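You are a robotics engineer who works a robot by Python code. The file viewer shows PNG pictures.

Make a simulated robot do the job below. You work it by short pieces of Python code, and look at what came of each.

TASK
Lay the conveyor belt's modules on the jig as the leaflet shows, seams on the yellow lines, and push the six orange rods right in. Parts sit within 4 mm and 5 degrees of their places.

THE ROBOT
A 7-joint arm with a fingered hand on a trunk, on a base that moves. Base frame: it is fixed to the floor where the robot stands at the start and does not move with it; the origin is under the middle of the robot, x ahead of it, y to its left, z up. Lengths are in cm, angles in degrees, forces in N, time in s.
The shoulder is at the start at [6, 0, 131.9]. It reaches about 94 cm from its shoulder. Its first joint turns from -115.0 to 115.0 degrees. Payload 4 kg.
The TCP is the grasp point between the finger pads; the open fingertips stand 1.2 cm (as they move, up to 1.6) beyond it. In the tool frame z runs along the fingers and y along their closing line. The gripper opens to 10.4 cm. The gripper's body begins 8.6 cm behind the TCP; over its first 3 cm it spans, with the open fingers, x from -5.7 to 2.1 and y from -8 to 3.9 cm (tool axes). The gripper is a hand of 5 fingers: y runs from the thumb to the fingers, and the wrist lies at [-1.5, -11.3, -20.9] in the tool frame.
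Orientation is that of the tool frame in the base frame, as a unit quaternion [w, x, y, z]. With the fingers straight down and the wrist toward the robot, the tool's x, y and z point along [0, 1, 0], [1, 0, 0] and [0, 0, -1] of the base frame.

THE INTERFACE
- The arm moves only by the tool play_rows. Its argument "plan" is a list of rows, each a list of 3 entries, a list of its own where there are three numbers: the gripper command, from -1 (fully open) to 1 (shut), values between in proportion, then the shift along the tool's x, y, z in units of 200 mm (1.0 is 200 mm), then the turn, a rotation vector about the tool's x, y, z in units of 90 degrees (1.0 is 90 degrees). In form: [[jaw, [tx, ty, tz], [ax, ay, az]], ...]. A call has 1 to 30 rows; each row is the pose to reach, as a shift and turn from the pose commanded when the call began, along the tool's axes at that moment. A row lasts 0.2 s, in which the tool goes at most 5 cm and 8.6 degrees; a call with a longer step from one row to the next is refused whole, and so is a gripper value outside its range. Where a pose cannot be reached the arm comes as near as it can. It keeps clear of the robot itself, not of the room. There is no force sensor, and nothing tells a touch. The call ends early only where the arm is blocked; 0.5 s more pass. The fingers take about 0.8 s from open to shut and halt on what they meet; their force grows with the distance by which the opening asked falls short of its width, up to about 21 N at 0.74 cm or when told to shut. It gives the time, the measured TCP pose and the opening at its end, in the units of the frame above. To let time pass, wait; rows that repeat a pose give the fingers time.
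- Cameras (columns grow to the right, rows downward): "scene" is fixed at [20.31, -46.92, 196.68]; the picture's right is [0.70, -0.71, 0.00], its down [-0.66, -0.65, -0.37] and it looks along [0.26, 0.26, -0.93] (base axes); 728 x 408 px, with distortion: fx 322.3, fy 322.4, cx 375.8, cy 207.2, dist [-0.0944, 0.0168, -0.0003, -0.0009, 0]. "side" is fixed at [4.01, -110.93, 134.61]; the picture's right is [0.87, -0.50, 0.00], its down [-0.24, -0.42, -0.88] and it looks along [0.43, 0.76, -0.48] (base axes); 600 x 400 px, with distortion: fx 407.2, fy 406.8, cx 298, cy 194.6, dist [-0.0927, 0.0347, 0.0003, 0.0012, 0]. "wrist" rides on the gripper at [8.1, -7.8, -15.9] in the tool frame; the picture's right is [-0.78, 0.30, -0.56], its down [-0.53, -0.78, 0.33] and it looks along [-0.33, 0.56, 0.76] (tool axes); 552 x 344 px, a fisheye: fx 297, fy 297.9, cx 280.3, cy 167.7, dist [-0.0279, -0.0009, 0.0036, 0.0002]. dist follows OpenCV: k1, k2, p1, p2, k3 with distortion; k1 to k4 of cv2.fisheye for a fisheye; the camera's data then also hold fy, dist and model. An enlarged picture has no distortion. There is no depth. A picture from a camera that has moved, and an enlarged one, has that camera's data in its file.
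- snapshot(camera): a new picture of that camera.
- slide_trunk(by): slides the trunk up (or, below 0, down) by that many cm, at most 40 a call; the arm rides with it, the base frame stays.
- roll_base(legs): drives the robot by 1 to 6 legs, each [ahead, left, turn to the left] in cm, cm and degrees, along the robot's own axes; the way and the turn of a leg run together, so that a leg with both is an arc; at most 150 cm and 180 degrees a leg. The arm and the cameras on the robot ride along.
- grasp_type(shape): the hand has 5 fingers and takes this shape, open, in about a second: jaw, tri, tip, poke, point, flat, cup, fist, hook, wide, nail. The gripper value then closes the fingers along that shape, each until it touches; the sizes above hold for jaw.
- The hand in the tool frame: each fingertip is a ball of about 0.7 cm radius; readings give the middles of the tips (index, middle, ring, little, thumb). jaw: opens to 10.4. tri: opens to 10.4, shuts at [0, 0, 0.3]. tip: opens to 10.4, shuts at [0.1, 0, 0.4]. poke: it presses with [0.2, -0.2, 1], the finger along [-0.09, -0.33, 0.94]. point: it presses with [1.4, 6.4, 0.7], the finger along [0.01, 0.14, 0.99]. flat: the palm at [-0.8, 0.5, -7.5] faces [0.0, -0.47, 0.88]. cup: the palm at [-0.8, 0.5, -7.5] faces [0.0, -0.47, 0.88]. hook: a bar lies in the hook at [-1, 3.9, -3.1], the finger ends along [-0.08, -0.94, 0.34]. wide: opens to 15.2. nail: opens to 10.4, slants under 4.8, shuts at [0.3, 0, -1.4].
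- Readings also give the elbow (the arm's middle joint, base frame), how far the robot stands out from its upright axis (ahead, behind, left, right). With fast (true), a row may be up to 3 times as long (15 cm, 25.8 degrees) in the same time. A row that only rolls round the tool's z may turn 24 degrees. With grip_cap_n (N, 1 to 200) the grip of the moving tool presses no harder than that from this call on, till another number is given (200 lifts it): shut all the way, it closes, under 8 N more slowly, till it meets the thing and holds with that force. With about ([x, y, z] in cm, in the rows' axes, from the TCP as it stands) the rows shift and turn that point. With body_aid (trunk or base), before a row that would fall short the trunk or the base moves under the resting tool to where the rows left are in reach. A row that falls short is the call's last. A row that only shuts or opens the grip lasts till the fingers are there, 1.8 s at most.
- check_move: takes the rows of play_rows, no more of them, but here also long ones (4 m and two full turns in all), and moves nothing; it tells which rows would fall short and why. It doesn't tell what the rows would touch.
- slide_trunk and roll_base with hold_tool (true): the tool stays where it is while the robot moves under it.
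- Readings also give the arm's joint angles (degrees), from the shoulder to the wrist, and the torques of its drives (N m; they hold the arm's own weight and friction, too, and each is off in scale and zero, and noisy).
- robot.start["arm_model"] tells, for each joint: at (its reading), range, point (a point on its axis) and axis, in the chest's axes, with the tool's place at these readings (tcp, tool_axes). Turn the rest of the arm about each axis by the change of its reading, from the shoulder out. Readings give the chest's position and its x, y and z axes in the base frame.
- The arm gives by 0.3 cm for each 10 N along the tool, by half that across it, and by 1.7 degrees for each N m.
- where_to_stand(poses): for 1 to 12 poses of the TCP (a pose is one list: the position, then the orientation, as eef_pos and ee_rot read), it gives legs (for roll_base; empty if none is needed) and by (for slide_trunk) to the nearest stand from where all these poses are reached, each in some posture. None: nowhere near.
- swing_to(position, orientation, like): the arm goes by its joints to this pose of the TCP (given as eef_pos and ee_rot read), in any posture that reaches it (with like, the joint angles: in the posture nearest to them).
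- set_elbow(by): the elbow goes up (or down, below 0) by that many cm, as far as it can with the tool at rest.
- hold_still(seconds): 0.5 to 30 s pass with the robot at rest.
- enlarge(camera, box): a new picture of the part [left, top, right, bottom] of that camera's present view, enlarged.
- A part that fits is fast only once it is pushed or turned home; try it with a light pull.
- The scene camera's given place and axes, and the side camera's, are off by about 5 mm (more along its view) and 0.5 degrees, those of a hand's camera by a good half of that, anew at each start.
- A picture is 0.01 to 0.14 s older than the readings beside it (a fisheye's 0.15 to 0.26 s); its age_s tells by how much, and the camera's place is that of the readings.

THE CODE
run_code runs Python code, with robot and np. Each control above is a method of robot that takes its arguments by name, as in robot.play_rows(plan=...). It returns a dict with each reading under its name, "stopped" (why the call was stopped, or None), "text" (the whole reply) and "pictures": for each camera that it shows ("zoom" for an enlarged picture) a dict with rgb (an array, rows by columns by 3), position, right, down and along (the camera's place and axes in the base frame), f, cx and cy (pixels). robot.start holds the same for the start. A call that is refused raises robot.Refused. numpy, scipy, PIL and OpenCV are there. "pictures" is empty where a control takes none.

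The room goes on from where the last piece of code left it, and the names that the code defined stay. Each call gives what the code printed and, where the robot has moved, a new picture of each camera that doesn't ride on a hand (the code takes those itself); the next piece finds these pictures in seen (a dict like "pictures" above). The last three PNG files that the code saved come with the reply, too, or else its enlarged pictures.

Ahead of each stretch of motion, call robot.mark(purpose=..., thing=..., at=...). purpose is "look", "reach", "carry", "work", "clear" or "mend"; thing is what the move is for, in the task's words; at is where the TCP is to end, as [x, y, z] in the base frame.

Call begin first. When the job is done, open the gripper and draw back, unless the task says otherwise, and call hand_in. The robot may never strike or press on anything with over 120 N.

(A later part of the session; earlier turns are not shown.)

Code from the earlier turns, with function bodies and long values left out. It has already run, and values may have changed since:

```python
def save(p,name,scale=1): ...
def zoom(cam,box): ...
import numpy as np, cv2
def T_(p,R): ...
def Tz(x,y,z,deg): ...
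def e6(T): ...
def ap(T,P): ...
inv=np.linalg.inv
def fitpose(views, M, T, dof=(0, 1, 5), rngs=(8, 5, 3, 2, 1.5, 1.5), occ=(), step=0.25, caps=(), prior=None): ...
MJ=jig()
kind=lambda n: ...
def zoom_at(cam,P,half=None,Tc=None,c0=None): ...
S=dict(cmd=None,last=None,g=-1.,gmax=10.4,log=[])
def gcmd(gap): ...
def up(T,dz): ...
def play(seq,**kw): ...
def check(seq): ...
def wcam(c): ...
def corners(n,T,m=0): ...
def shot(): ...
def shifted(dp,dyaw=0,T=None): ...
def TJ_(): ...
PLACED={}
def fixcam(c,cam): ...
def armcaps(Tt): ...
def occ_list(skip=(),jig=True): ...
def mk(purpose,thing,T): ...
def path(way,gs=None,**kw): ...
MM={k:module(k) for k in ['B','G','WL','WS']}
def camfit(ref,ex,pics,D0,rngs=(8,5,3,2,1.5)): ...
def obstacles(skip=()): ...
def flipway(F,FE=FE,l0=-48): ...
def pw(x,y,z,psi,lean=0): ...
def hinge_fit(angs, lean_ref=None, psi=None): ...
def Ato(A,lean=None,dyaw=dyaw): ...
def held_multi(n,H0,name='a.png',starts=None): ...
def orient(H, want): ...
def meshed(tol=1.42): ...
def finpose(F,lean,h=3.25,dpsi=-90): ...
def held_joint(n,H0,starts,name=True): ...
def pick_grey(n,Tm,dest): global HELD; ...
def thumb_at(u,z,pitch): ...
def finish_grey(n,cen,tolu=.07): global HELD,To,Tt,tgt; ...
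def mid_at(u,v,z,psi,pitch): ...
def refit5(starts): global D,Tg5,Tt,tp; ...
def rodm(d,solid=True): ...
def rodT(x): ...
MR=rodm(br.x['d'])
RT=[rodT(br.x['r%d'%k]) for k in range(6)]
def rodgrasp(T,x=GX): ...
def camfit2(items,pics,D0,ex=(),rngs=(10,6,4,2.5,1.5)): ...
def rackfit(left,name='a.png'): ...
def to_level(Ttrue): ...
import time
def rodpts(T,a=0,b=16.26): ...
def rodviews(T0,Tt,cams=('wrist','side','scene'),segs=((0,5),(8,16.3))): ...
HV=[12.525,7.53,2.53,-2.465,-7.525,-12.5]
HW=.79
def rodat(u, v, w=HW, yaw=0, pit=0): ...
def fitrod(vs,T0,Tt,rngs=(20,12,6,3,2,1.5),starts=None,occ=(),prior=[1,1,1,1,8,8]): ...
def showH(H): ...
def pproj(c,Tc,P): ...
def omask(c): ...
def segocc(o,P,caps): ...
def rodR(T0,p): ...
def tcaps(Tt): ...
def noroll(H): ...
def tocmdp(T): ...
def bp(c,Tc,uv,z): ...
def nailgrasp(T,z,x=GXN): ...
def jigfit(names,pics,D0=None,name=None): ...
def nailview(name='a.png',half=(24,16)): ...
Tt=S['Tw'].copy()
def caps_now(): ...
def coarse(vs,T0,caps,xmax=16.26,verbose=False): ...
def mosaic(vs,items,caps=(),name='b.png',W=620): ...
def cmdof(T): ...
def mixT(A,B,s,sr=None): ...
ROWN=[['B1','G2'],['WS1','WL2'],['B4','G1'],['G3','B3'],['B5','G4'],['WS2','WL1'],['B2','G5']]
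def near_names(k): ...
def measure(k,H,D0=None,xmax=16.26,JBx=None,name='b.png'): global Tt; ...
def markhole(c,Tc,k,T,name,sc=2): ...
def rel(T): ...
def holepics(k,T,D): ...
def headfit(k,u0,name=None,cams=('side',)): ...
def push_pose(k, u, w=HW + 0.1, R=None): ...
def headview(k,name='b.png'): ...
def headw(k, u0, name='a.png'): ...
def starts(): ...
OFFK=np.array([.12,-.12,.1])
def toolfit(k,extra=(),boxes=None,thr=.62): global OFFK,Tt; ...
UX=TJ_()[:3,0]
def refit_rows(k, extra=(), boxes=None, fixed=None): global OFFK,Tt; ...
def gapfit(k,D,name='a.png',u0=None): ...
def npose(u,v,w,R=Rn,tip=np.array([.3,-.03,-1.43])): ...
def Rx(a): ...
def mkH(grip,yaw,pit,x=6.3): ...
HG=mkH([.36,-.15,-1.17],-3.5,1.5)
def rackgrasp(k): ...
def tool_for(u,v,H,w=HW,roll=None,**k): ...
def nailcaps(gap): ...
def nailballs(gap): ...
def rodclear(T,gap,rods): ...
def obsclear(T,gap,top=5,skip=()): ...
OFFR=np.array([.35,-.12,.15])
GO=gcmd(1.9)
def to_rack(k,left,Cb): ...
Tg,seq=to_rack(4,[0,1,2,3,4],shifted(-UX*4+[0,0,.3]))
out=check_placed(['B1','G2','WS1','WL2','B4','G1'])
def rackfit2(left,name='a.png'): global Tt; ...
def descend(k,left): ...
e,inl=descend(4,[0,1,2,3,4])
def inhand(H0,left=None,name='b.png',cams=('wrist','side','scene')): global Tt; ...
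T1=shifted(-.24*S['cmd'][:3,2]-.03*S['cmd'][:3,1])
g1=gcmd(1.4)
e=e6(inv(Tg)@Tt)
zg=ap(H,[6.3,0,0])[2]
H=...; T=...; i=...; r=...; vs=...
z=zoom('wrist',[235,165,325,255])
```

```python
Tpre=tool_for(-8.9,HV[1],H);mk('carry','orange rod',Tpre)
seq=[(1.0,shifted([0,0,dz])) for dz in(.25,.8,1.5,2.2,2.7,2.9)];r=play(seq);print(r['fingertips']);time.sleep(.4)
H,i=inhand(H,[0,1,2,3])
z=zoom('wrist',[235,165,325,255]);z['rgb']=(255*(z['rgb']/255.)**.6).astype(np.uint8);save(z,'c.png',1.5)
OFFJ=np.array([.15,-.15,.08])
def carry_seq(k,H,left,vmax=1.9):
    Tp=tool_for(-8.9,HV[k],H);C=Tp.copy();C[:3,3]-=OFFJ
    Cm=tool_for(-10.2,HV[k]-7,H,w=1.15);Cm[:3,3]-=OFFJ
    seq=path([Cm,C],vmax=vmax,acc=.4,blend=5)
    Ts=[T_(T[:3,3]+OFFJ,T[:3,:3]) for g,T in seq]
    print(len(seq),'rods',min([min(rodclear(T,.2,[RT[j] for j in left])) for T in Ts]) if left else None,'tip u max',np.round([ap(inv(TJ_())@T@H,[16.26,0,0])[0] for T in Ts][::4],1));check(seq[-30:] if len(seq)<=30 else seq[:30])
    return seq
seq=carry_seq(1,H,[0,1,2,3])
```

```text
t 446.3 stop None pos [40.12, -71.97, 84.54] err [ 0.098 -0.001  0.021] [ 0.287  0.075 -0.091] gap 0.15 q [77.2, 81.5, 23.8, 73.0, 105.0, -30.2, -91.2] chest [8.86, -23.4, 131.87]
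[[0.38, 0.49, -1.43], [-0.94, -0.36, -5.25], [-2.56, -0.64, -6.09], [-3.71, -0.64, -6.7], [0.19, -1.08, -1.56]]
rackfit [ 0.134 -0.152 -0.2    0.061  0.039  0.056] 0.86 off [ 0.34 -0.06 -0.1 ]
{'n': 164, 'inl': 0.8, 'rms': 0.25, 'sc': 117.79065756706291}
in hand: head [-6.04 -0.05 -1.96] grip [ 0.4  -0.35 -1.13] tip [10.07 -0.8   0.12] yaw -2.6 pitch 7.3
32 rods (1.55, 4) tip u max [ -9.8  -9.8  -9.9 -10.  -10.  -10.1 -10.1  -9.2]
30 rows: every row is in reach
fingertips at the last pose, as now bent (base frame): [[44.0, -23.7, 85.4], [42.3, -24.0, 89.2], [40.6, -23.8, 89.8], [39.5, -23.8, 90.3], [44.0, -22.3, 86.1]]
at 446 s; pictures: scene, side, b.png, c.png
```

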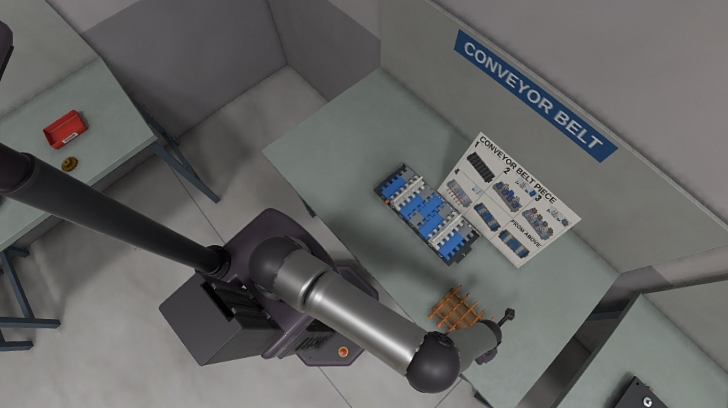

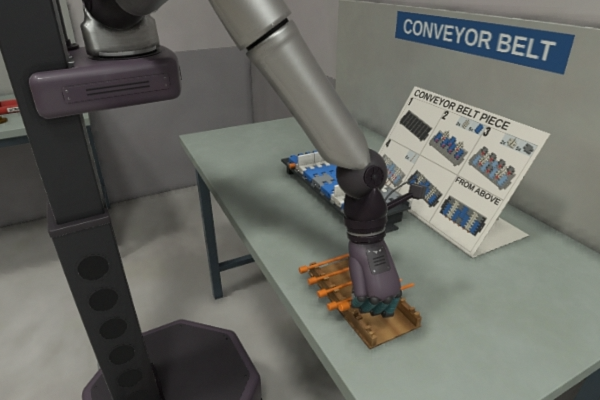

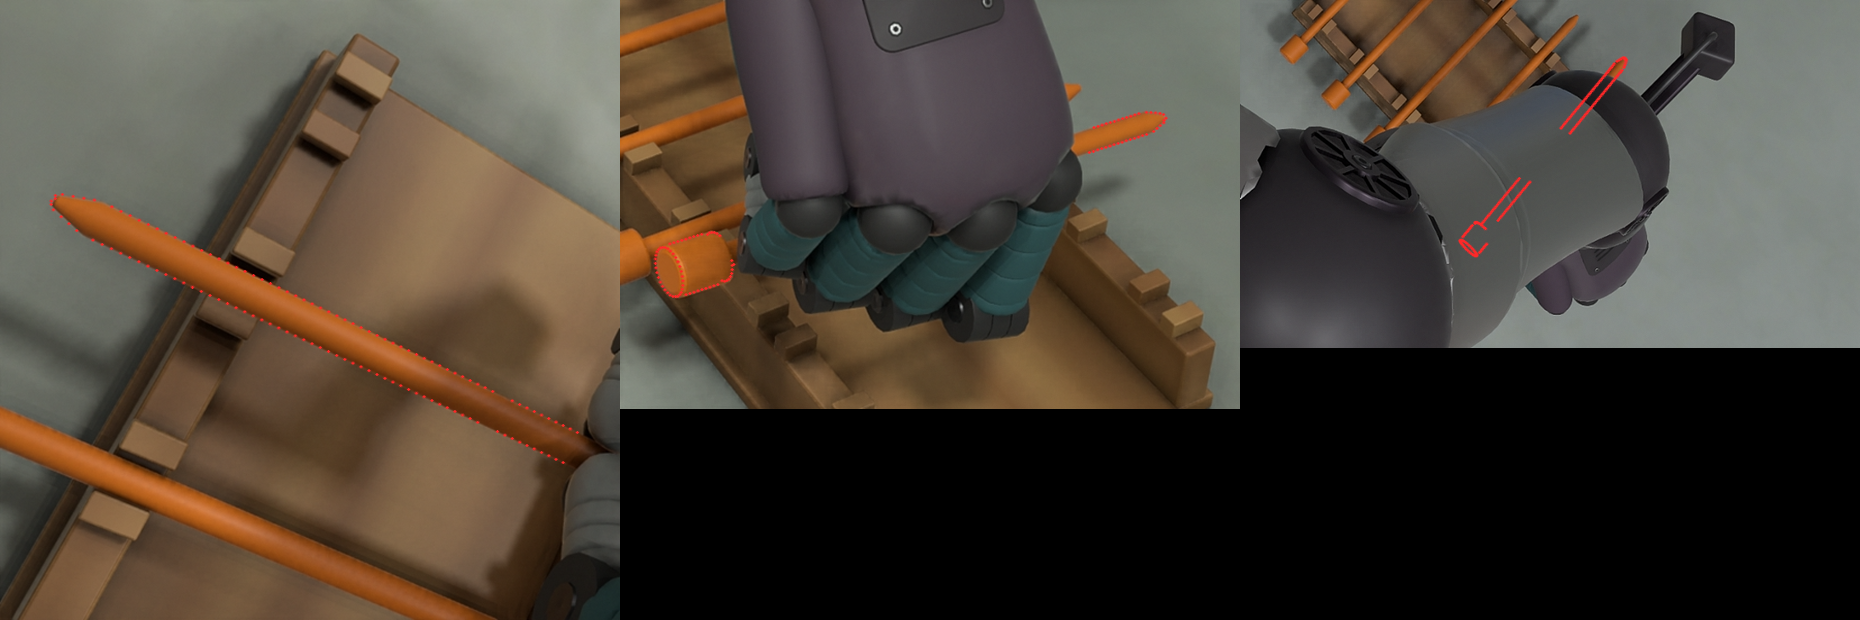

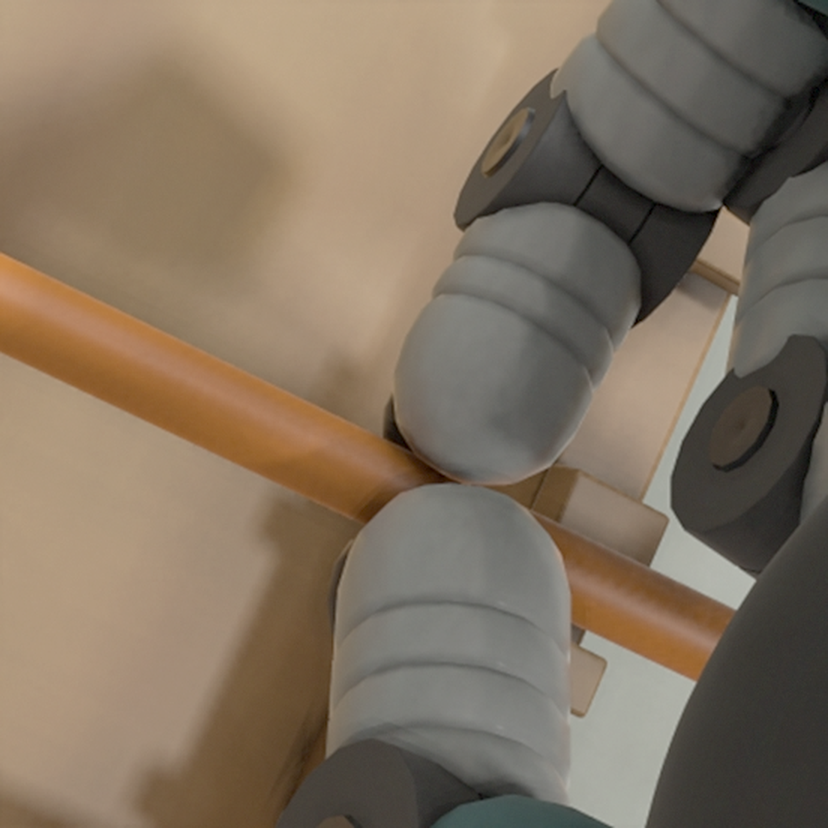

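```python
def carry_seq(k,H,left,vmax=2.0,acc=.45):
    Tp=tool_for(-8.9,HV[k],H);C=Tp.copy();C[:3,3]-=OFFJ
    Cm=tool_for(-9.9,HV[k]-7,H,w=1.0);Cm[:3,3]-=OFFJ
    seq=path([Cm,C],vmax=vmax,acc=acc,blend=5)
    Ts=[T_(T[:3,3]+OFFJ,T[:3,:3]) for g,T in seq]
    print(len(seq),'rods',min([min(rodclear(T,.2,[RT[j] for j in left])) for T in Ts]) if left else None,'tip',np.round([ap(inv(TJ_())@T@H,[16.26,0,0]) for T in Ts][::5],1).tolist())
    return seq
seq=carry_seq(1,H,[0,1,2,3]);assert len(seq)<=30
r=play(seq);print(r['fingertips']);time.sleep(.3);w=shot();save(w,'a.png',2)
z=zoom_at('side',rodpts(S['Tw']@H,0,20));save(z,'b.png',1.5)
```

```text
30 rods (1.57, 4) tip [[-9.8, -42.2, 0.2], [-9.8, -35.1, 0.3], [-9.8, -25.3, 0.5], [-9.9, -15.5, 0.7], [-9.9, -5.7, 0.9], [-9.4, 4.1, 0.9]]
t 453.2 stop None pos [44.17, -21.86, 84.18] err [0.227 0.103 0.101] [-0.086  0.156 -0.137] gap 0.01 q [38.6, 93.4, 40.8, 118.3, 55.5, -67.9, 13.7] chest [8.96, -23.12, 131.9]
[[0.38, 0.49, -1.43], [-0.94, -0.36, -5.25], [-2.56, -0.64, -6.09], [-3.71, -0.64, -6.7], [0.3, -1.11, -1.54]]
at 453 s; pictures: scene, side, a.png, b.png
```

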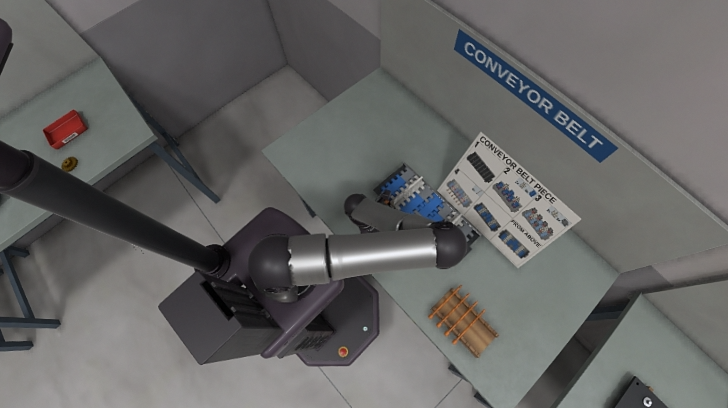

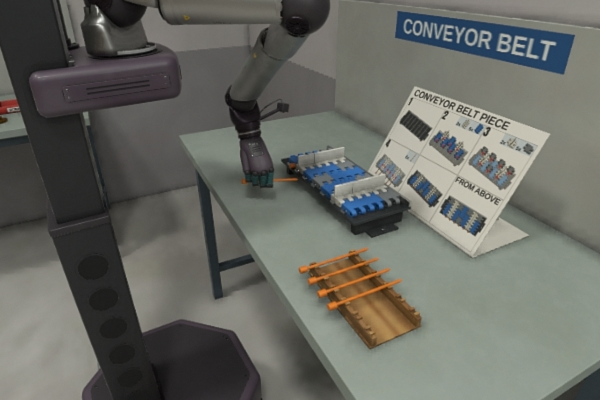

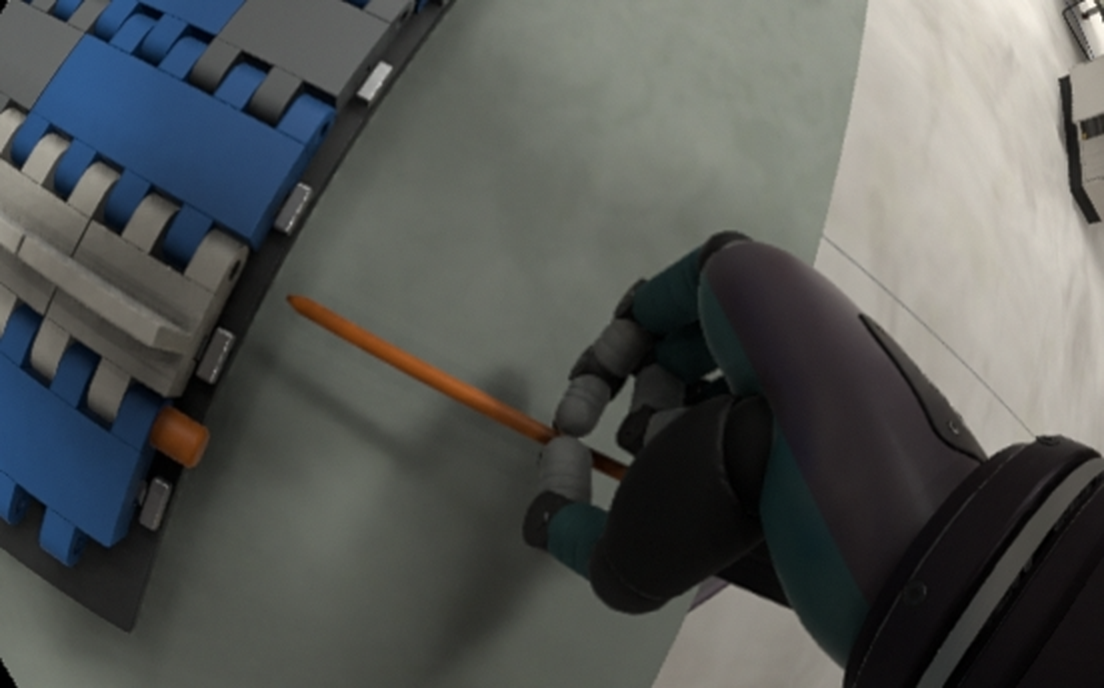

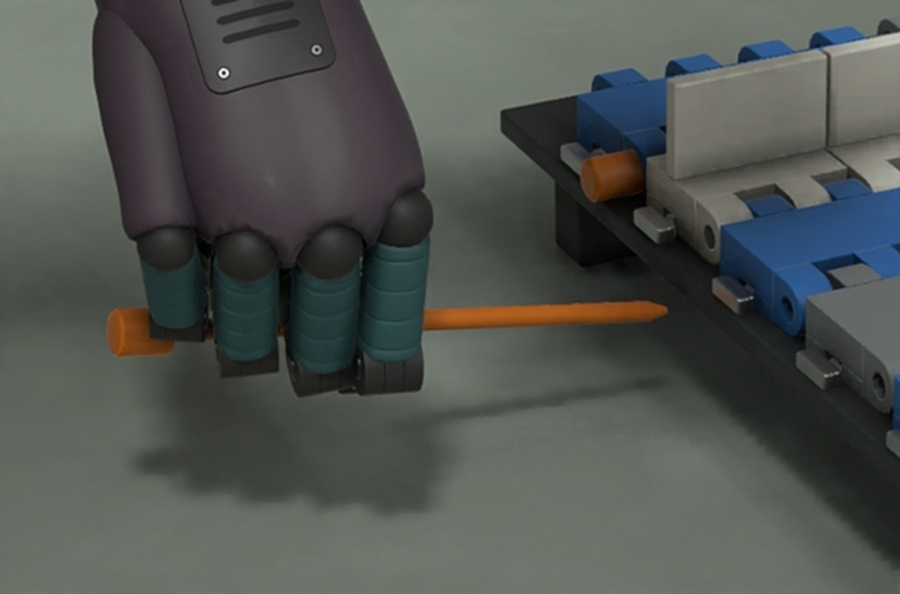

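```python
def measure(k,H,JBx=None,name='b.png',xmax=16.26):
    global Tt,OFFK
    w=shot();TJ=TJ_();T0=S['Tw']@H
    pics=[zoom('wrist',b) for b in (JBx or [[0,0,190,170],[0,130,150,300]])]
    best=None
    for d in starts():
        o=camfit(near_names(k),[(MR,d@T0)],pics,d)
        if best is None or o[2]>best[2]:best=o
        if o[2]>.64:break
    D,dv,inl=best;Tt=D@S['Tw'];T0=Tt@H;print('camfit',dv,inl,'off',(Tt[:3,3]-S['cmd'][:3,3]).round(2))
    if inl>.55:OFFK=Tt[:3,3]-S['cmd'][:3,3]
    c=zoom_at('wrist',rodpts(T0,6,17.5),Tc=D@wcam(w),c0=w);vs=[(c,D@wcam(c))]
    c=zoom_at('side',rodpts(T0,0,18));vs.append((c,fixcam(c,'side')))
    cp=tcaps(Tt)
    for c,Tc in vs:  # blank out the heads of the rods already in
        c['keep']=c['rgb'].copy()
    vc=[]
    for c,Tc in vs:
        c2=dict(c);im=c['rgb'].copy()
        for n,T in PLACED.items():
            if n[0]=='R':
                uv,z=pproj(c,Tc,ap(TJ@T,[[.75,0,0]]))
                if np.abs(uv).max()<3000:cv2.circle(im,tuple(int(a) for a in uv[0]),int(1.1*c['f']/z[0]),(90,90,90),-1)
        c2['rgb']=im;vc.append((c2,Tc))
    T1=coarse(vc,T0,cp);T1=coarse(vc,T1,cp);T,i=fitrod(vs,T1,Tt,rngs=(8,5,3,2,1.5),starts=[(0,0)]);H=noroll(inv(Tt)@T);print(i);showH(H)
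    J=inv(TJ)@T;P=ap(J,[[0,0,0],[6.4,0,0],[16.26,0,0]])-[0,HV[k],HW];print('vs hole line: head',P[0].round(2),'grip',P[1].round(2),'tip',P[2].round(2))
    if name: mosaic(vs,[(MR,T)]+[(MM[kind(n)],TJ@PLACED[n]) for n in(ROWN[k][0],ROWN[k+1][0])],cp,name,W=800)
    return H,D,P
HV[1]=float(ap(PLACED['WS1'],[-2.45,-2.5,0])[1]);print(HV)
H,D,P=measure(1,mkH([.3,-.35,-1.1],-2.6,14))
z=zoom('wrist',[235,165,325,255]);z['rgb']=(255*(z['rgb']/255.)**.6).astype(np.uint8);save(z,'c.png',1.5)
time.sleep(2);H2,D,P=measure(1,H,name=None)
```

```text
[12.525, 7.518200747610193, 2.53, -2.465, -7.525, -12.5]
camfit [-0.1   -0.114  0.021  0.258  0.181  0.006] 0.67 off [ 0.26 -0.04  0.13]
{'n': 189, 'inl': 0.95, 'rms': 0.25, 'sc': 161.4191045253451}
in hand: head [-5.85 -0.52 -2.6 ] grip [ 0.41 -0.26 -0.88] tip [9.81 0.14 1.71] yaw 2.4 pitch 15.4
vs hole line: head [-24.92   0.33   0.86] grip [-18.62   0.12  -0.21] tip [-8.9  -0.2  -1.85]
camfit [-0.101 -0.114  0.021  0.259  0.178  0.005] 0.67 off [ 0.26 -0.04  0.13]
{'n': 189, 'inl': 0.94, 'rms': 0.24, 'sc': 162.4926790857158}
in hand: head [-5.85 -0.52 -2.59] grip [ 0.41 -0.25 -0.87] tip [9.81 0.14 1.72] yaw 2.4 pitch 15.4
vs hole line: head [-24.92   0.33   0.85] grip [-18.61   0.12  -0.22] tip [-8.9  -0.2  -1.86]
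at 453 s; pictures: b.png, c.png
```

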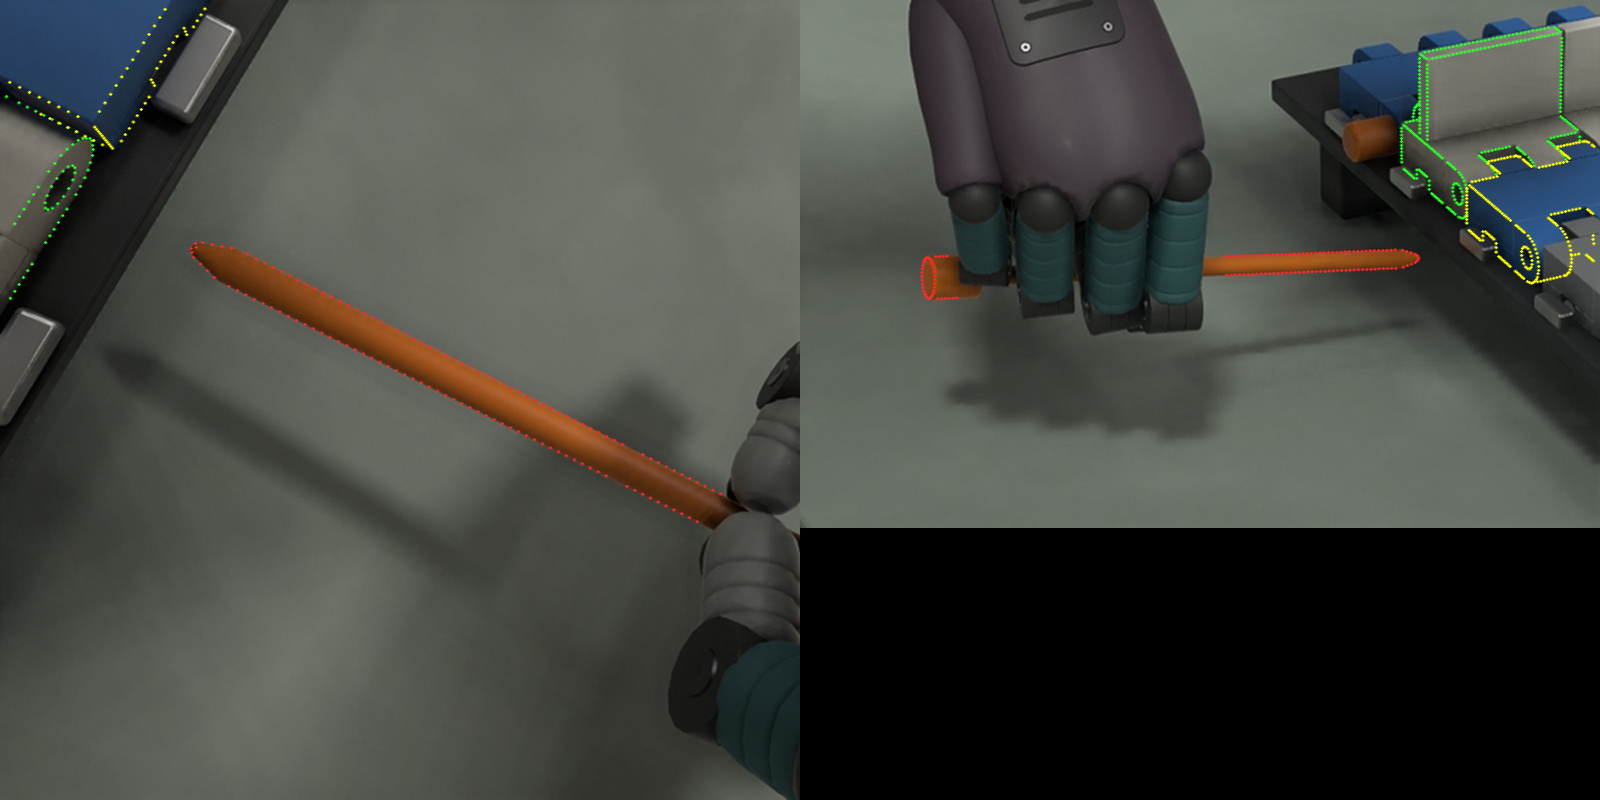

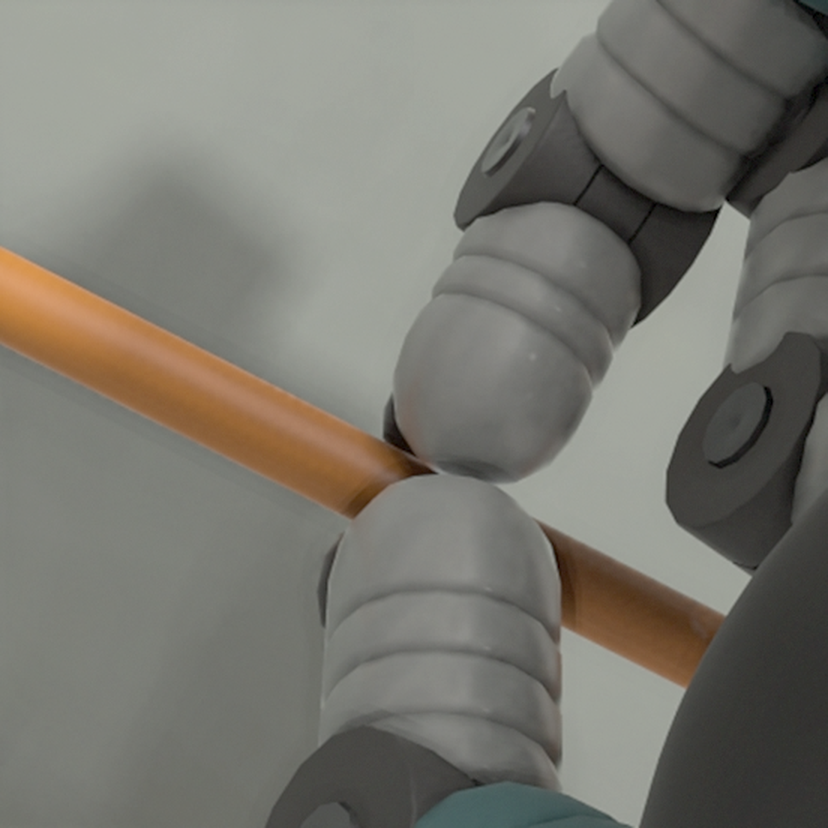

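```python
H=H2;Tn=tool_for(-8.1,HV[1],H);print(e6(inv(TJ_())@Tn),obsclear(tool_for(.3,HV[1],H),.2,4))
seq=path([rel(Tn)],vmax=.5,wmax=1.6,acc=.2);print(len(seq));check(seq+path([rel(Tn),rel(tool_for(.3,HV[1],H))],vmax=4)[-2:])
mk('work','orange rod',tool_for(.3,HV[1],H));r=play(seq);print(r['fingertips']);time.sleep(.3)
H,D,P=measure(1,H,name=None);holepics(1,Tt@H,D)
```

```text
[ -18.015    7.586   -0.186 -159.915  -15.251   -3.045] [(0.69, 'deck'), (1.23, 'B4'), (1.34, 'G3'), (1.53, 'WS1')]
9
11 rows: every row is in reach
fingertips at the last pose, as now bent (base frame): [[53.3, -23.6, 85.5], [50.9, -23.8, 89.0], [49.1, -23.7, 89.4], [47.9, -23.7, 89.7], [53.1, -22.1, 86.1]]
t 456.3 stop None pos [44.87, -22.04, 84.33] err [0.123 0.116 0.057] [-0.096  0.232 -0.054] gap 0.02 q [37.6, 95.1, 37.3, 121.1, 41.5, -72.1, 23.9] chest [8.96, -23.11, 131.9]
[[0.38, 0.49, -1.43], [-0.94, -0.36, -5.25], [-2.56, -0.64, -6.09], [-3.71, -0.64, -6.7], [0.3, -1.11, -1.54]]
camfit [ 0.018 -0.18  -0.011  0.019 -0.101 -0.042] 0.7 off [ 0.3  -0.09  0.15]
{'n': 192, 'inl': 0.93, 'rms': 0.24, 'sc': 161.6865566317101}
in hand: head [-5.86 -0.5  -2.54] grip [ 0.4  -0.24 -0.82] tip [9.81 0.15 1.76] yaw 2.4 pitch 15.3
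vs hole line: head [-24.31  -0.03  -0.05] grip [-17.91  -0.04  -0.02] tip [-8.05 -0.05  0.02]
at 456 s; pictures: scene, side, a.png, c.png
```

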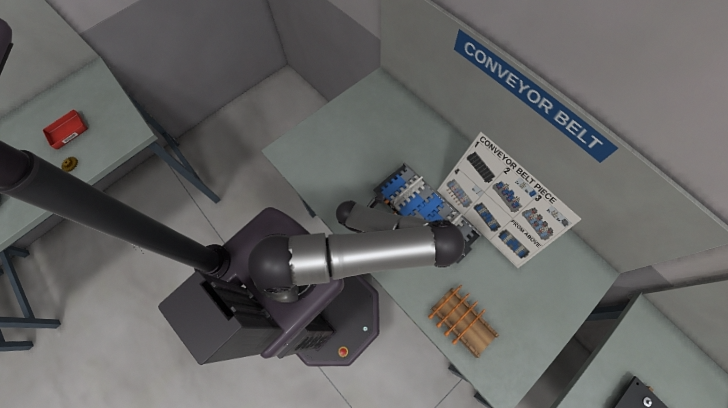

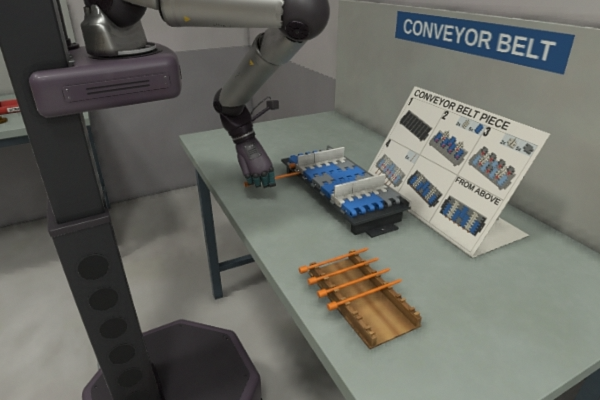

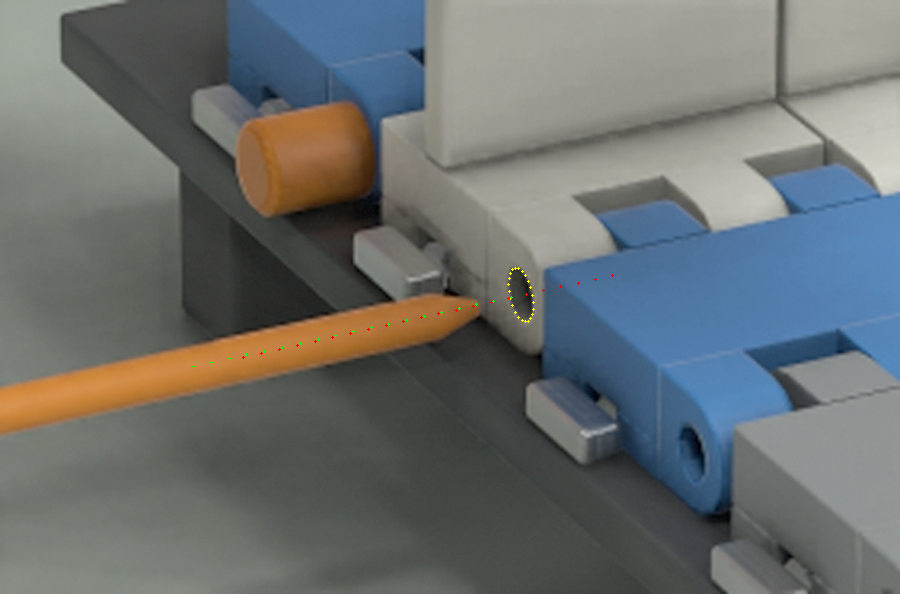

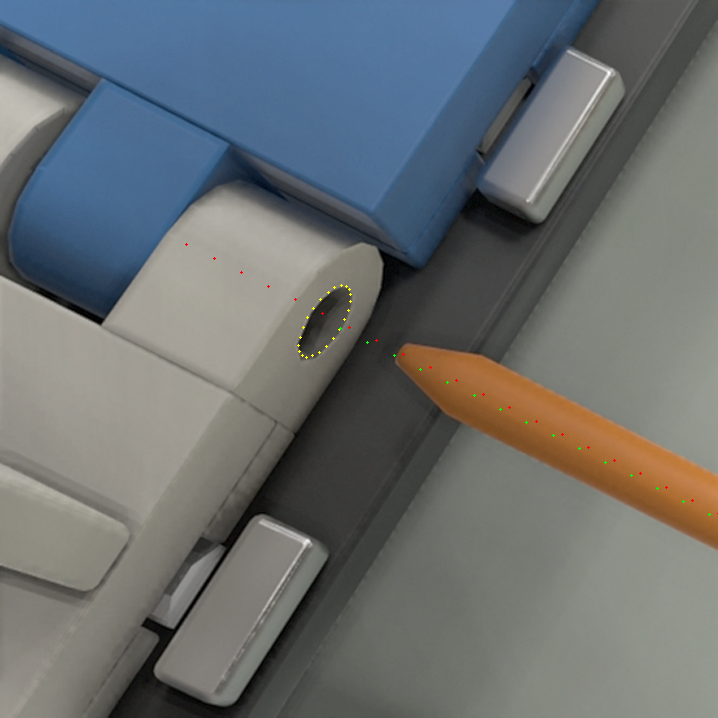

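```python
seq=path([rel(tool_for(0.3,HV[1],H))],vmax=.8,acc=.15);print(len(seq));r=play(seq);print(r['fingertips'])
time.sleep(.3)
JB2=[[60,40,260,240],[110,160,280,330]]
D=toolfit(1,[(MR,rodat(.3,HV[1])),(MR,TJ_()@PLACED['R0'])]);uh=headfit(1,-15.96,'b.png');save(S['w'],'a.png',2)
```

```text
16
t 459.9 stop None pos [53.22, -22.64, 84.36] err [ 0.137 -0.034  0.062] [-0.269 -0.002 -0.113] gap 0.07 q [35.9, 92.0, 42.3, 109.7, 51.0, -65.5, 11.9] chest [8.98, -23.11, 131.89]
[[0.38, 0.49, -1.43], [-0.94, -0.36, -5.25], [-2.56, -0.64, -6.09], [-3.71, -0.64, -6.7], [0.3, -1.11, -1.54]]
camfit [-0.259 -0.204  0.041  0.044  0.01   0.028] 0.73 off [ 0.17 -0.16  0.1 ] tcp [  -9.751    7.502   -0.192 -160.028  -15.475   -3.08 ]
head [-15.91   7.52   0.73] {'n': 44, 'inl': 0.64, 'rms': 0.37, 'sc': 22.86967021283201}
at 460 s; pictures: scene, side, b.png, a.png
```

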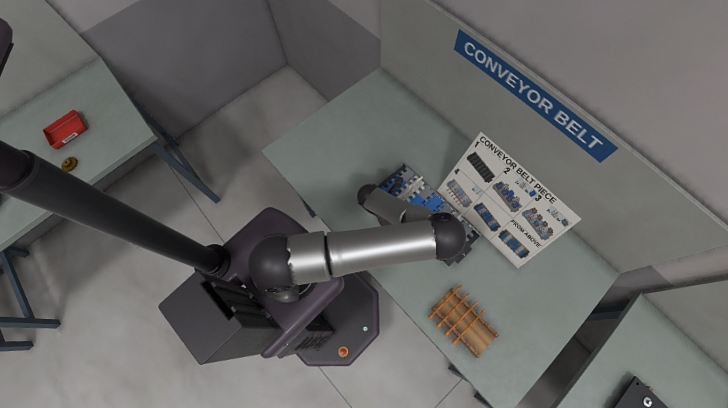

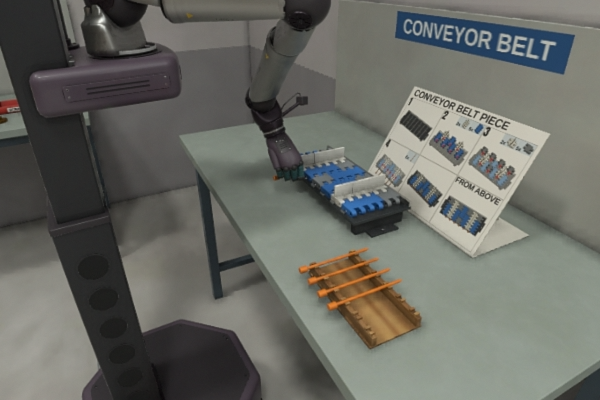

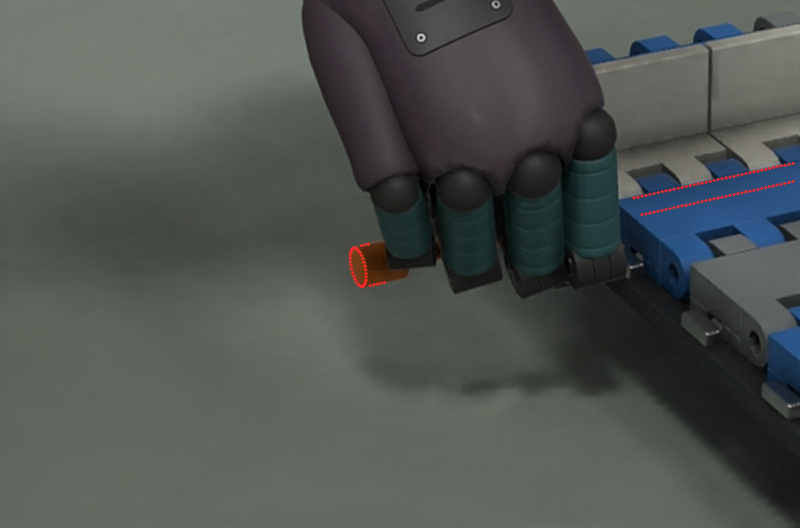

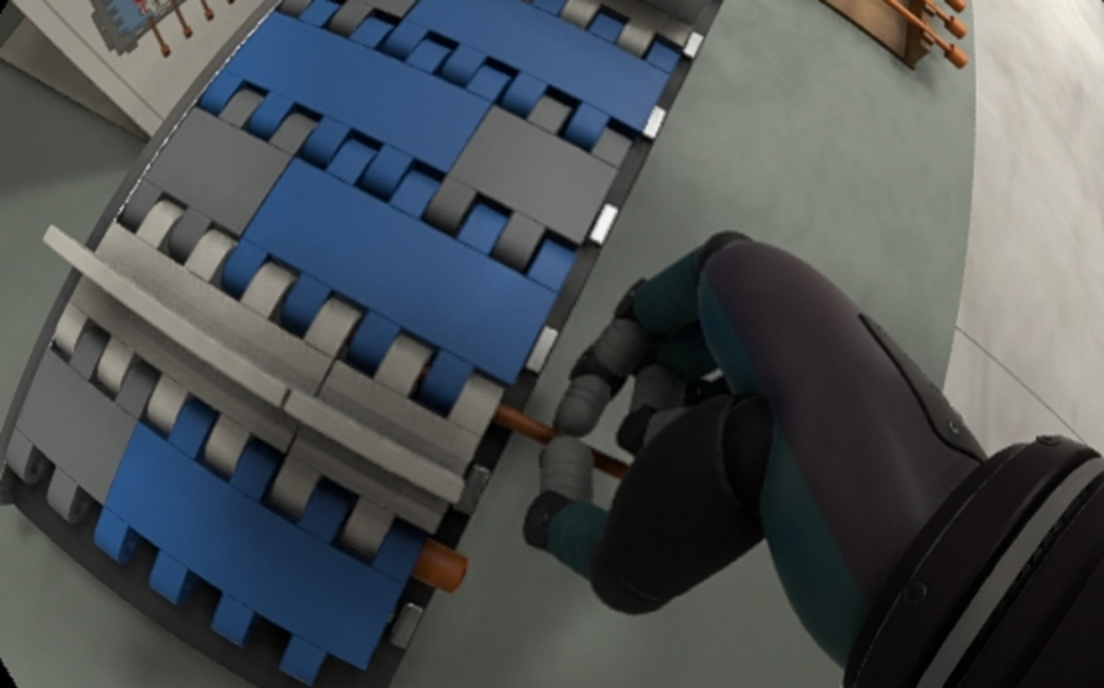

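```python
RP=tool_for(0,0,HG)[:3,:3];TIPN=np.array([.35,-.12,-1.44])
def face_u(k):
    n=ROWN[k][0];L=4.95 if kind(n) in('B','WL') else 2.45;return ap(PLACED[n],[-L,-2.5,0])[0]
def push_seq(k,uh,over=.07):
    u0=ap(inv(TJ_())@Tt,TIPN);go=gcmd(2.4);print('tips at',u0.round(2),'face',round(face_u(k),2))
    Ca=rel(push_pose(k,u0[0]-.7,w=HW+.25,R=mixT(Tt,T_([0,0,0],RP),.15)[:3,:3]));Cb=rel(push_pose(k,uh-1.4,w=HW+.08,R=RP))
    Tp=push_pose(k,face_u(k)-1.51-.70+over,w=HW+.05,R=RP);Cp=rel(Tp)
    g0,c0=S['g'],S['cmd'].copy()
    S['g']=go;s1=path([Ca,Cb],vmax=2.2,wmax=5,acc=.8,blend=1)
    S['cmd']=Cb;S['g']=1.0;s2=path([Cp],vmax=.9,acc=.22);S['g'],S['cmd']=g0,c0
    seq=[(go,c0)]+s1+[(1.0,Cb)]+s2
    off=Tt[:3,3]-c0[:3,3];Tr=rodat(uh+16.26,HV[k])
    print(len(seq),'rod clearance sliding back',[rodclear(T_(T[:3,3]+off,T[:3,:3]),2.4,[Tr])[0] for g,T in s1],'end',obsclear(Tp,0,2),rodclear(Tp,0,[TJ_()@PLACED['R%d'%(k-1)]]))
    return seq,Tp
seq,Tp=push_seq(1,uh)
```

```text
tips at [-9.81  7.12  1.25] face -7.37
22 rod clearance sliding back [(0.53, 10), (0.41, 8), (0.54, 8), (0.43, 0), (0.42, 0), (0.8, 0), (1.02, 0)] end [(0.49, 'deck'), (0.74, 'WS1fin')] [(1.34, 0)]
at 460 s; pictures: none, as the robot has not moved
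```

```python
mk('work','orange rod',Tp);r=play(seq,grip_cap_n=10);print(r['fingertips'],r['joint torques'])
time.sleep(.3);D=toolfit(1,[(MR,TJ_()@PLACED['R0'])]);g=gapfit(1,D)
z=zoom('wrist',[220,160,320,260]);z['rgb']=(255*(z['rgb']/255.)**.7).astype(np.uint8);save(z,'c.png',1.5);headview(1)
```

```text
t 466.9 stop None pos [53.21, -22.18, 84.12] err [0.176 0.003 0.185] [-0.011  0.178 -0.058] gap 0.0 q [34.8, 91.2, 46.5, 100.7, 74.5, -64.3, -9.8] chest [8.99, -23.11, 131.95]
[[0.39, 0.31, -1.33], [-0.89, -0.36, -5.93], [-2.46, -0.5, -6.64], [-3.66, -0.49, -6.95], [0.34, -0.74, -1.49]] [-0.24, -18.61, 5.46, 0.23, 0.0, -0.37, -0.19]
camfit [-0.129 -0.039  0.022  0.189  0.505 -0.016] 0.55 off [ 0.23 -0.12  0.2 ] tcp [  -9.76     7.965   -0.452 -159.742    0.502   -3.824]
WS1 [-4.852 10.021  0.     0.     0.     0.344] {'n': 641, 'inl': 0.79, 'rms': 0.39, 'sc': 366.83161016858526} face [-7.29  7.51  0.  ]
head [-8.71  7.45  0.74] {'n': 84, 'inl': 0.55, 'rms': 0.32, 'sc': 37.5465515048309} gap -0.08
at 467 s; pictures: scene, side, a.png, c.png, b.png
```

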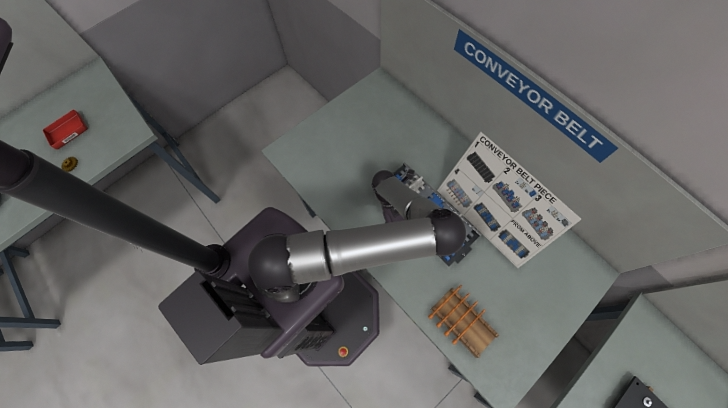

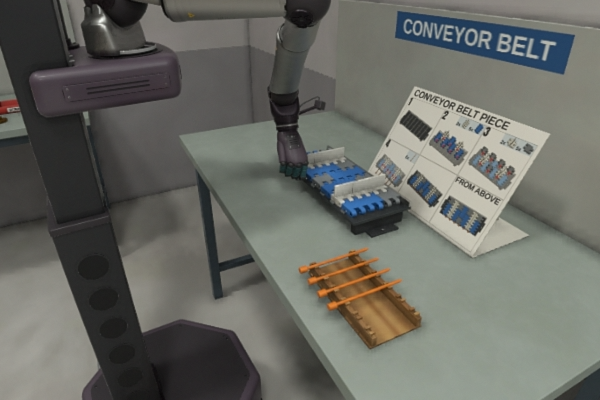

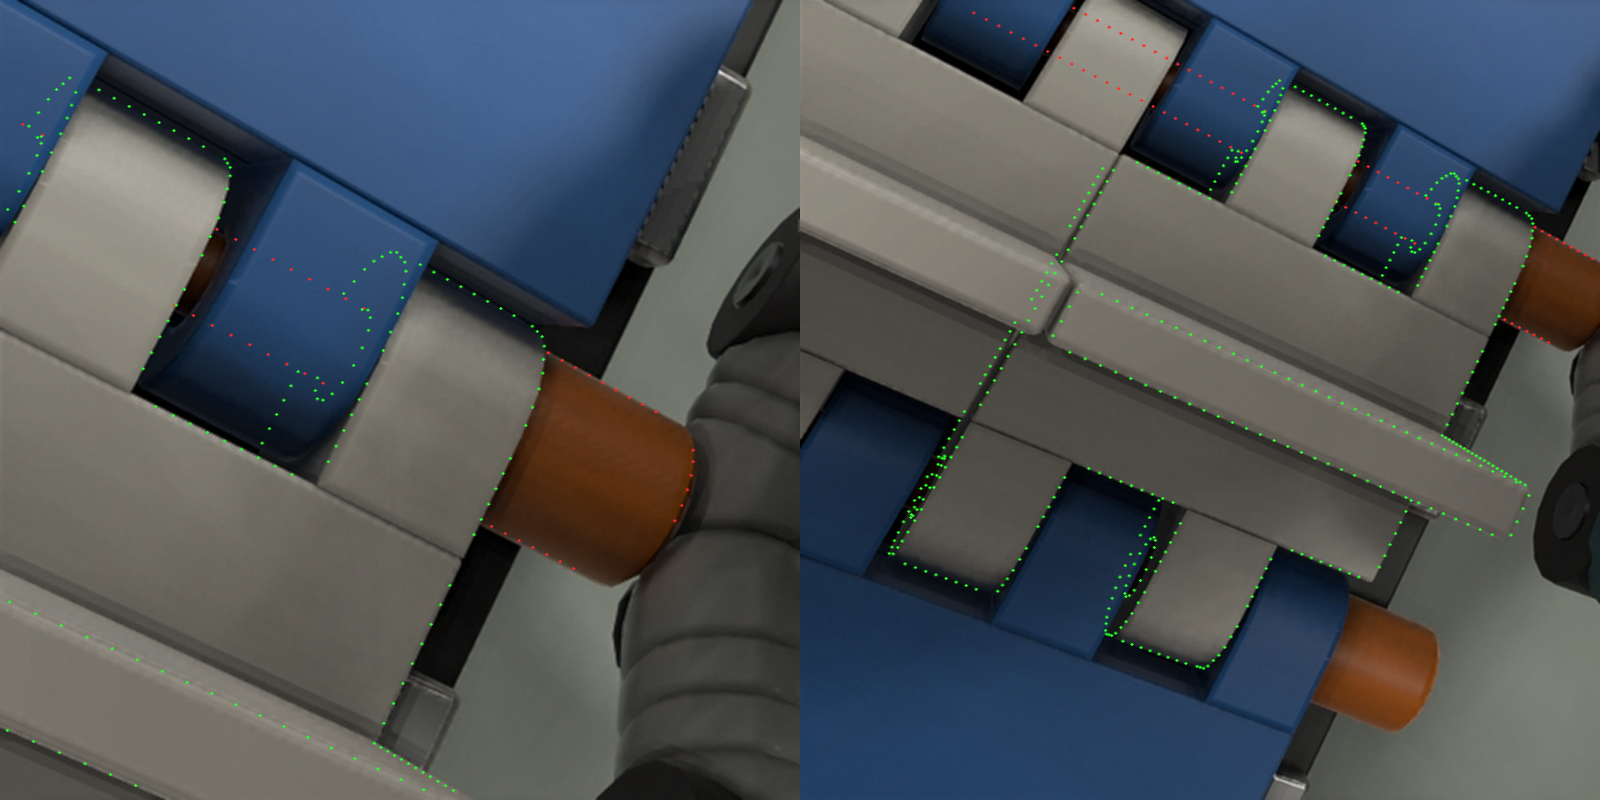

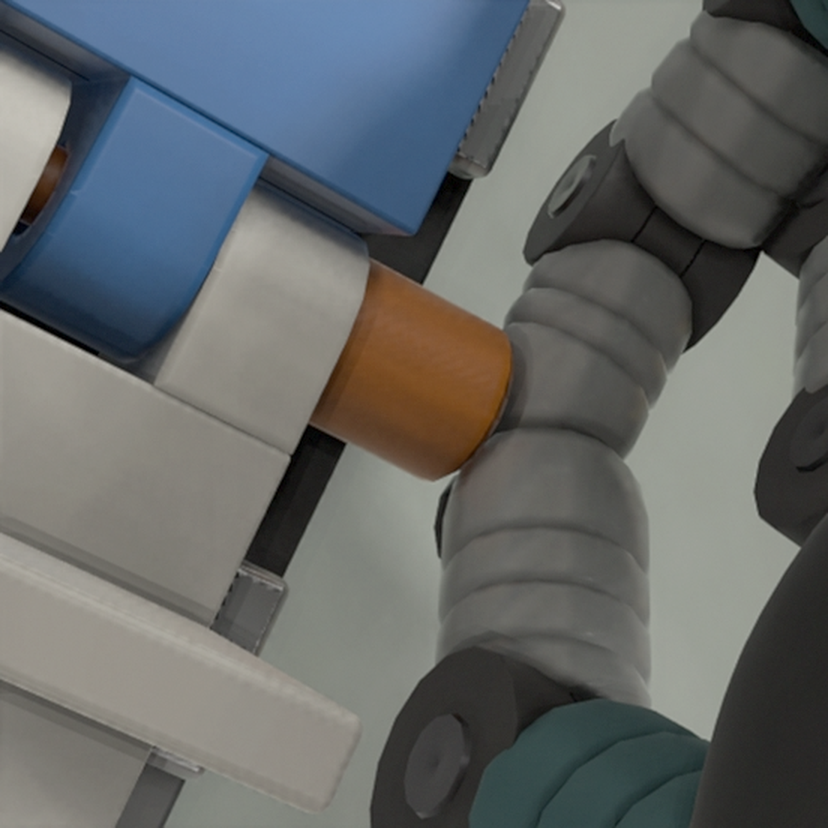

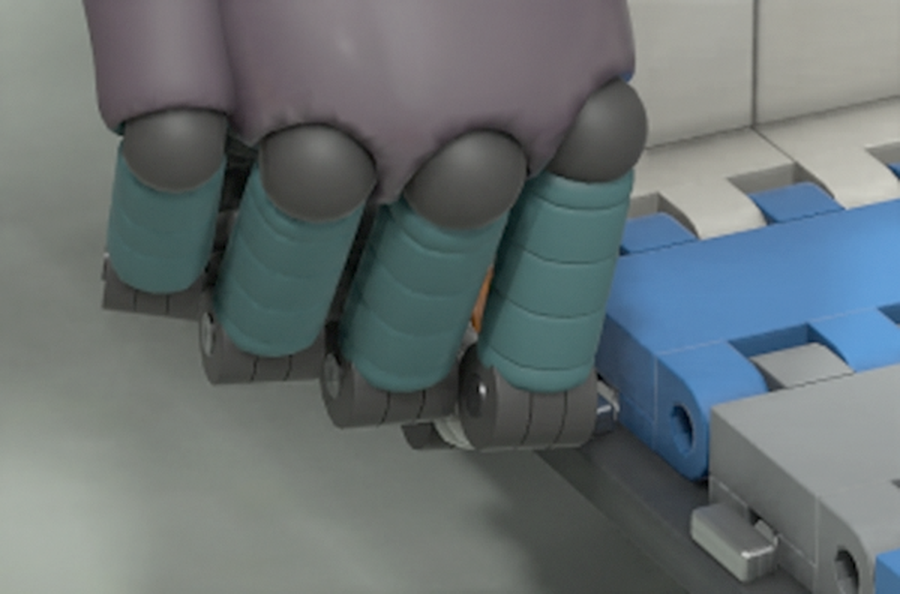

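```python
def go_rack(k):
    left=list(range(k+1));Cb=shifted(-UX*3.5+[0,0,.3]);Tg=rackgrasp(k);Ch=up(Tg,2.3);Ch[:3,3]-=OFFR
    Cm=mixT(Cb,Ch,.72,.9);Cm[:3,3]+=[-.5,0,1.5]
    seq=path([Cb,Cm,Ch],vmax=4.2,acc=1.0,blend=3);seq=[(g if j<2 else GO,T) for j,(g,T) in enumerate(seq)]
    print(len(seq),'rods',min(min(rodclear(T,1.9,[RT[j] for j in left])) for g,T in seq),'obs',min(obsclear(T,1.9,1,skip=('rack',))[0] for g,T in seq[2:]))
    mk('reach','orange rod',Tg);r=play(seq,grip_cap_n=5);print(r['fingertips']);time.sleep(.3)
    inl=rackfit2(left,'a.png');print('in target frame',e6(inv(Tg)@Tt));return Tg
def update_rows(names,rods):
    acp=armcaps(Tt);TJ=TJ_()
    for n in names:
        T0=TJ@PLACED[n];vs=[]
        for cam in('side','scene'):
            c=zoom_at(cam,corners(n,T0));vs.append((c,fixcam(c,cam)))
        oc=[(m,T) for m,T in occ_list([n]) if m is MJ or np.linalg.norm(T[:3,3]-T0[:3,3])<12];best=None
        for du in(0,.15):
            T,i=fitpose(vs,MM[kind(n)],T0@Tz(du,0,0,0),dof=(0,1,5),rngs=(5,3,2,1.5),occ=oc,caps=acp,step=.2)
            if best is None or i['sc']>best[1]['sc']:best=(T,i)
        T,i=best;print(n,e6(inv(TJ)@T)[[0,1,5]],i['n'],i['inl'],'was',e6(PLACED[n])[[0,1,5]])
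        if i['inl']>.7 and i['n']>80:PLACED[n]=inv(TJ)@T
    for k in rods:
        n='R%d'%k;T0=TJ@PLACED[n];vs=[]
        for cam in('side','scene'):
            c=zoom_at(cam,rodpts(T0,0,3));vs.append((c,fixcam(c,cam)))
        T,i=fitpose(vs,MR,T0,dof=(0,1,2),rngs=(6,4,2.5,1.5),occ=[(MM[kind(m)],TJ@PLACED[m]) for m in(ROWN[k][0],ROWN[k+1][0])],step=.1,caps=acp+[(ap(T0,[2.2,0,0]),ap(T0,[16,0,0]),.65)],prior=[.5,.15,.1,1,1,1])
        p=(inv(TJ)@T)[:3,3];print(n,p.round(2),i['n'],i['inl'],'gap %.2f'%(face_u(k)-p[0]-1.508))
        if i['inl']>.6 and i['n']>40:PLACED[n]=T_(p,np.eye(3))
PLACED['R1']=T_([-8.8,7.48,.75],np.eye(3))
HG=mkH([.36,-.2,-1.2],-3.2,1.5)
Tg=go_rack(3);update_rows(['WS1','WL2','B4','G1','G3','B3'],[0,1]);headview(1)
```

```text
17 rods (0.9, 3) obs (3.54, 'table')
t 471.7 stop None pos [40.42, -68.03, 83.8] err [ 0.164  0.014 -0.031] [ 0.167  0.165 -0.243] gap 1.77 q [78.5, 81.5, 26.9, 80.1, 91.5, -31.8, -77.9] chest [8.83, -23.47, 131.72]
[[0.19, 1.63, -1.36], [-0.9, -0.41, -4.69], [-2.5, -0.63, -5.65], [-3.51, -0.77, -6.17], [0.17, -1.79, -1.51]]
rackfit [ 0.068 -0.264  0.054 -0.159 -0.04  -0.027] 0.89 off [ 0.29 -0.19  0.12]
in target frame [-0.038 -0.709 -2.155 -0.088 -0.024  0.212]
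WS1 [-4.82  10.001  0.431] 342 0.83 was [-4.909 10.01  -0.191]
WL2 [ 2.647  9.986 -0.261] 398 0.93 was [ 2.6   9.99 -0.4 ]
B4 [-2.416  4.994 -0.518] 392 0.82 was [-2.553  5.017 -0.237]
G1 [ 4.952  4.979 -0.166] 146 0.88 was [ 4.884  5.008 -0.006]
G3 [-5.005  0.029 -0.014] 263 0.71 was [-5.004  0.035  0.035]
B3 [2.437 0.008 0.343] 317 0.81 was [2.441 0.006 0.481]
R0 [-8.74 12.6   0.76] 155 0.78 gap -0.02
R1 [-8.72  7.44  0.72] 155 0.71 gap -0.04
at 472 s; pictures: scene, side, a.png, b.png
```

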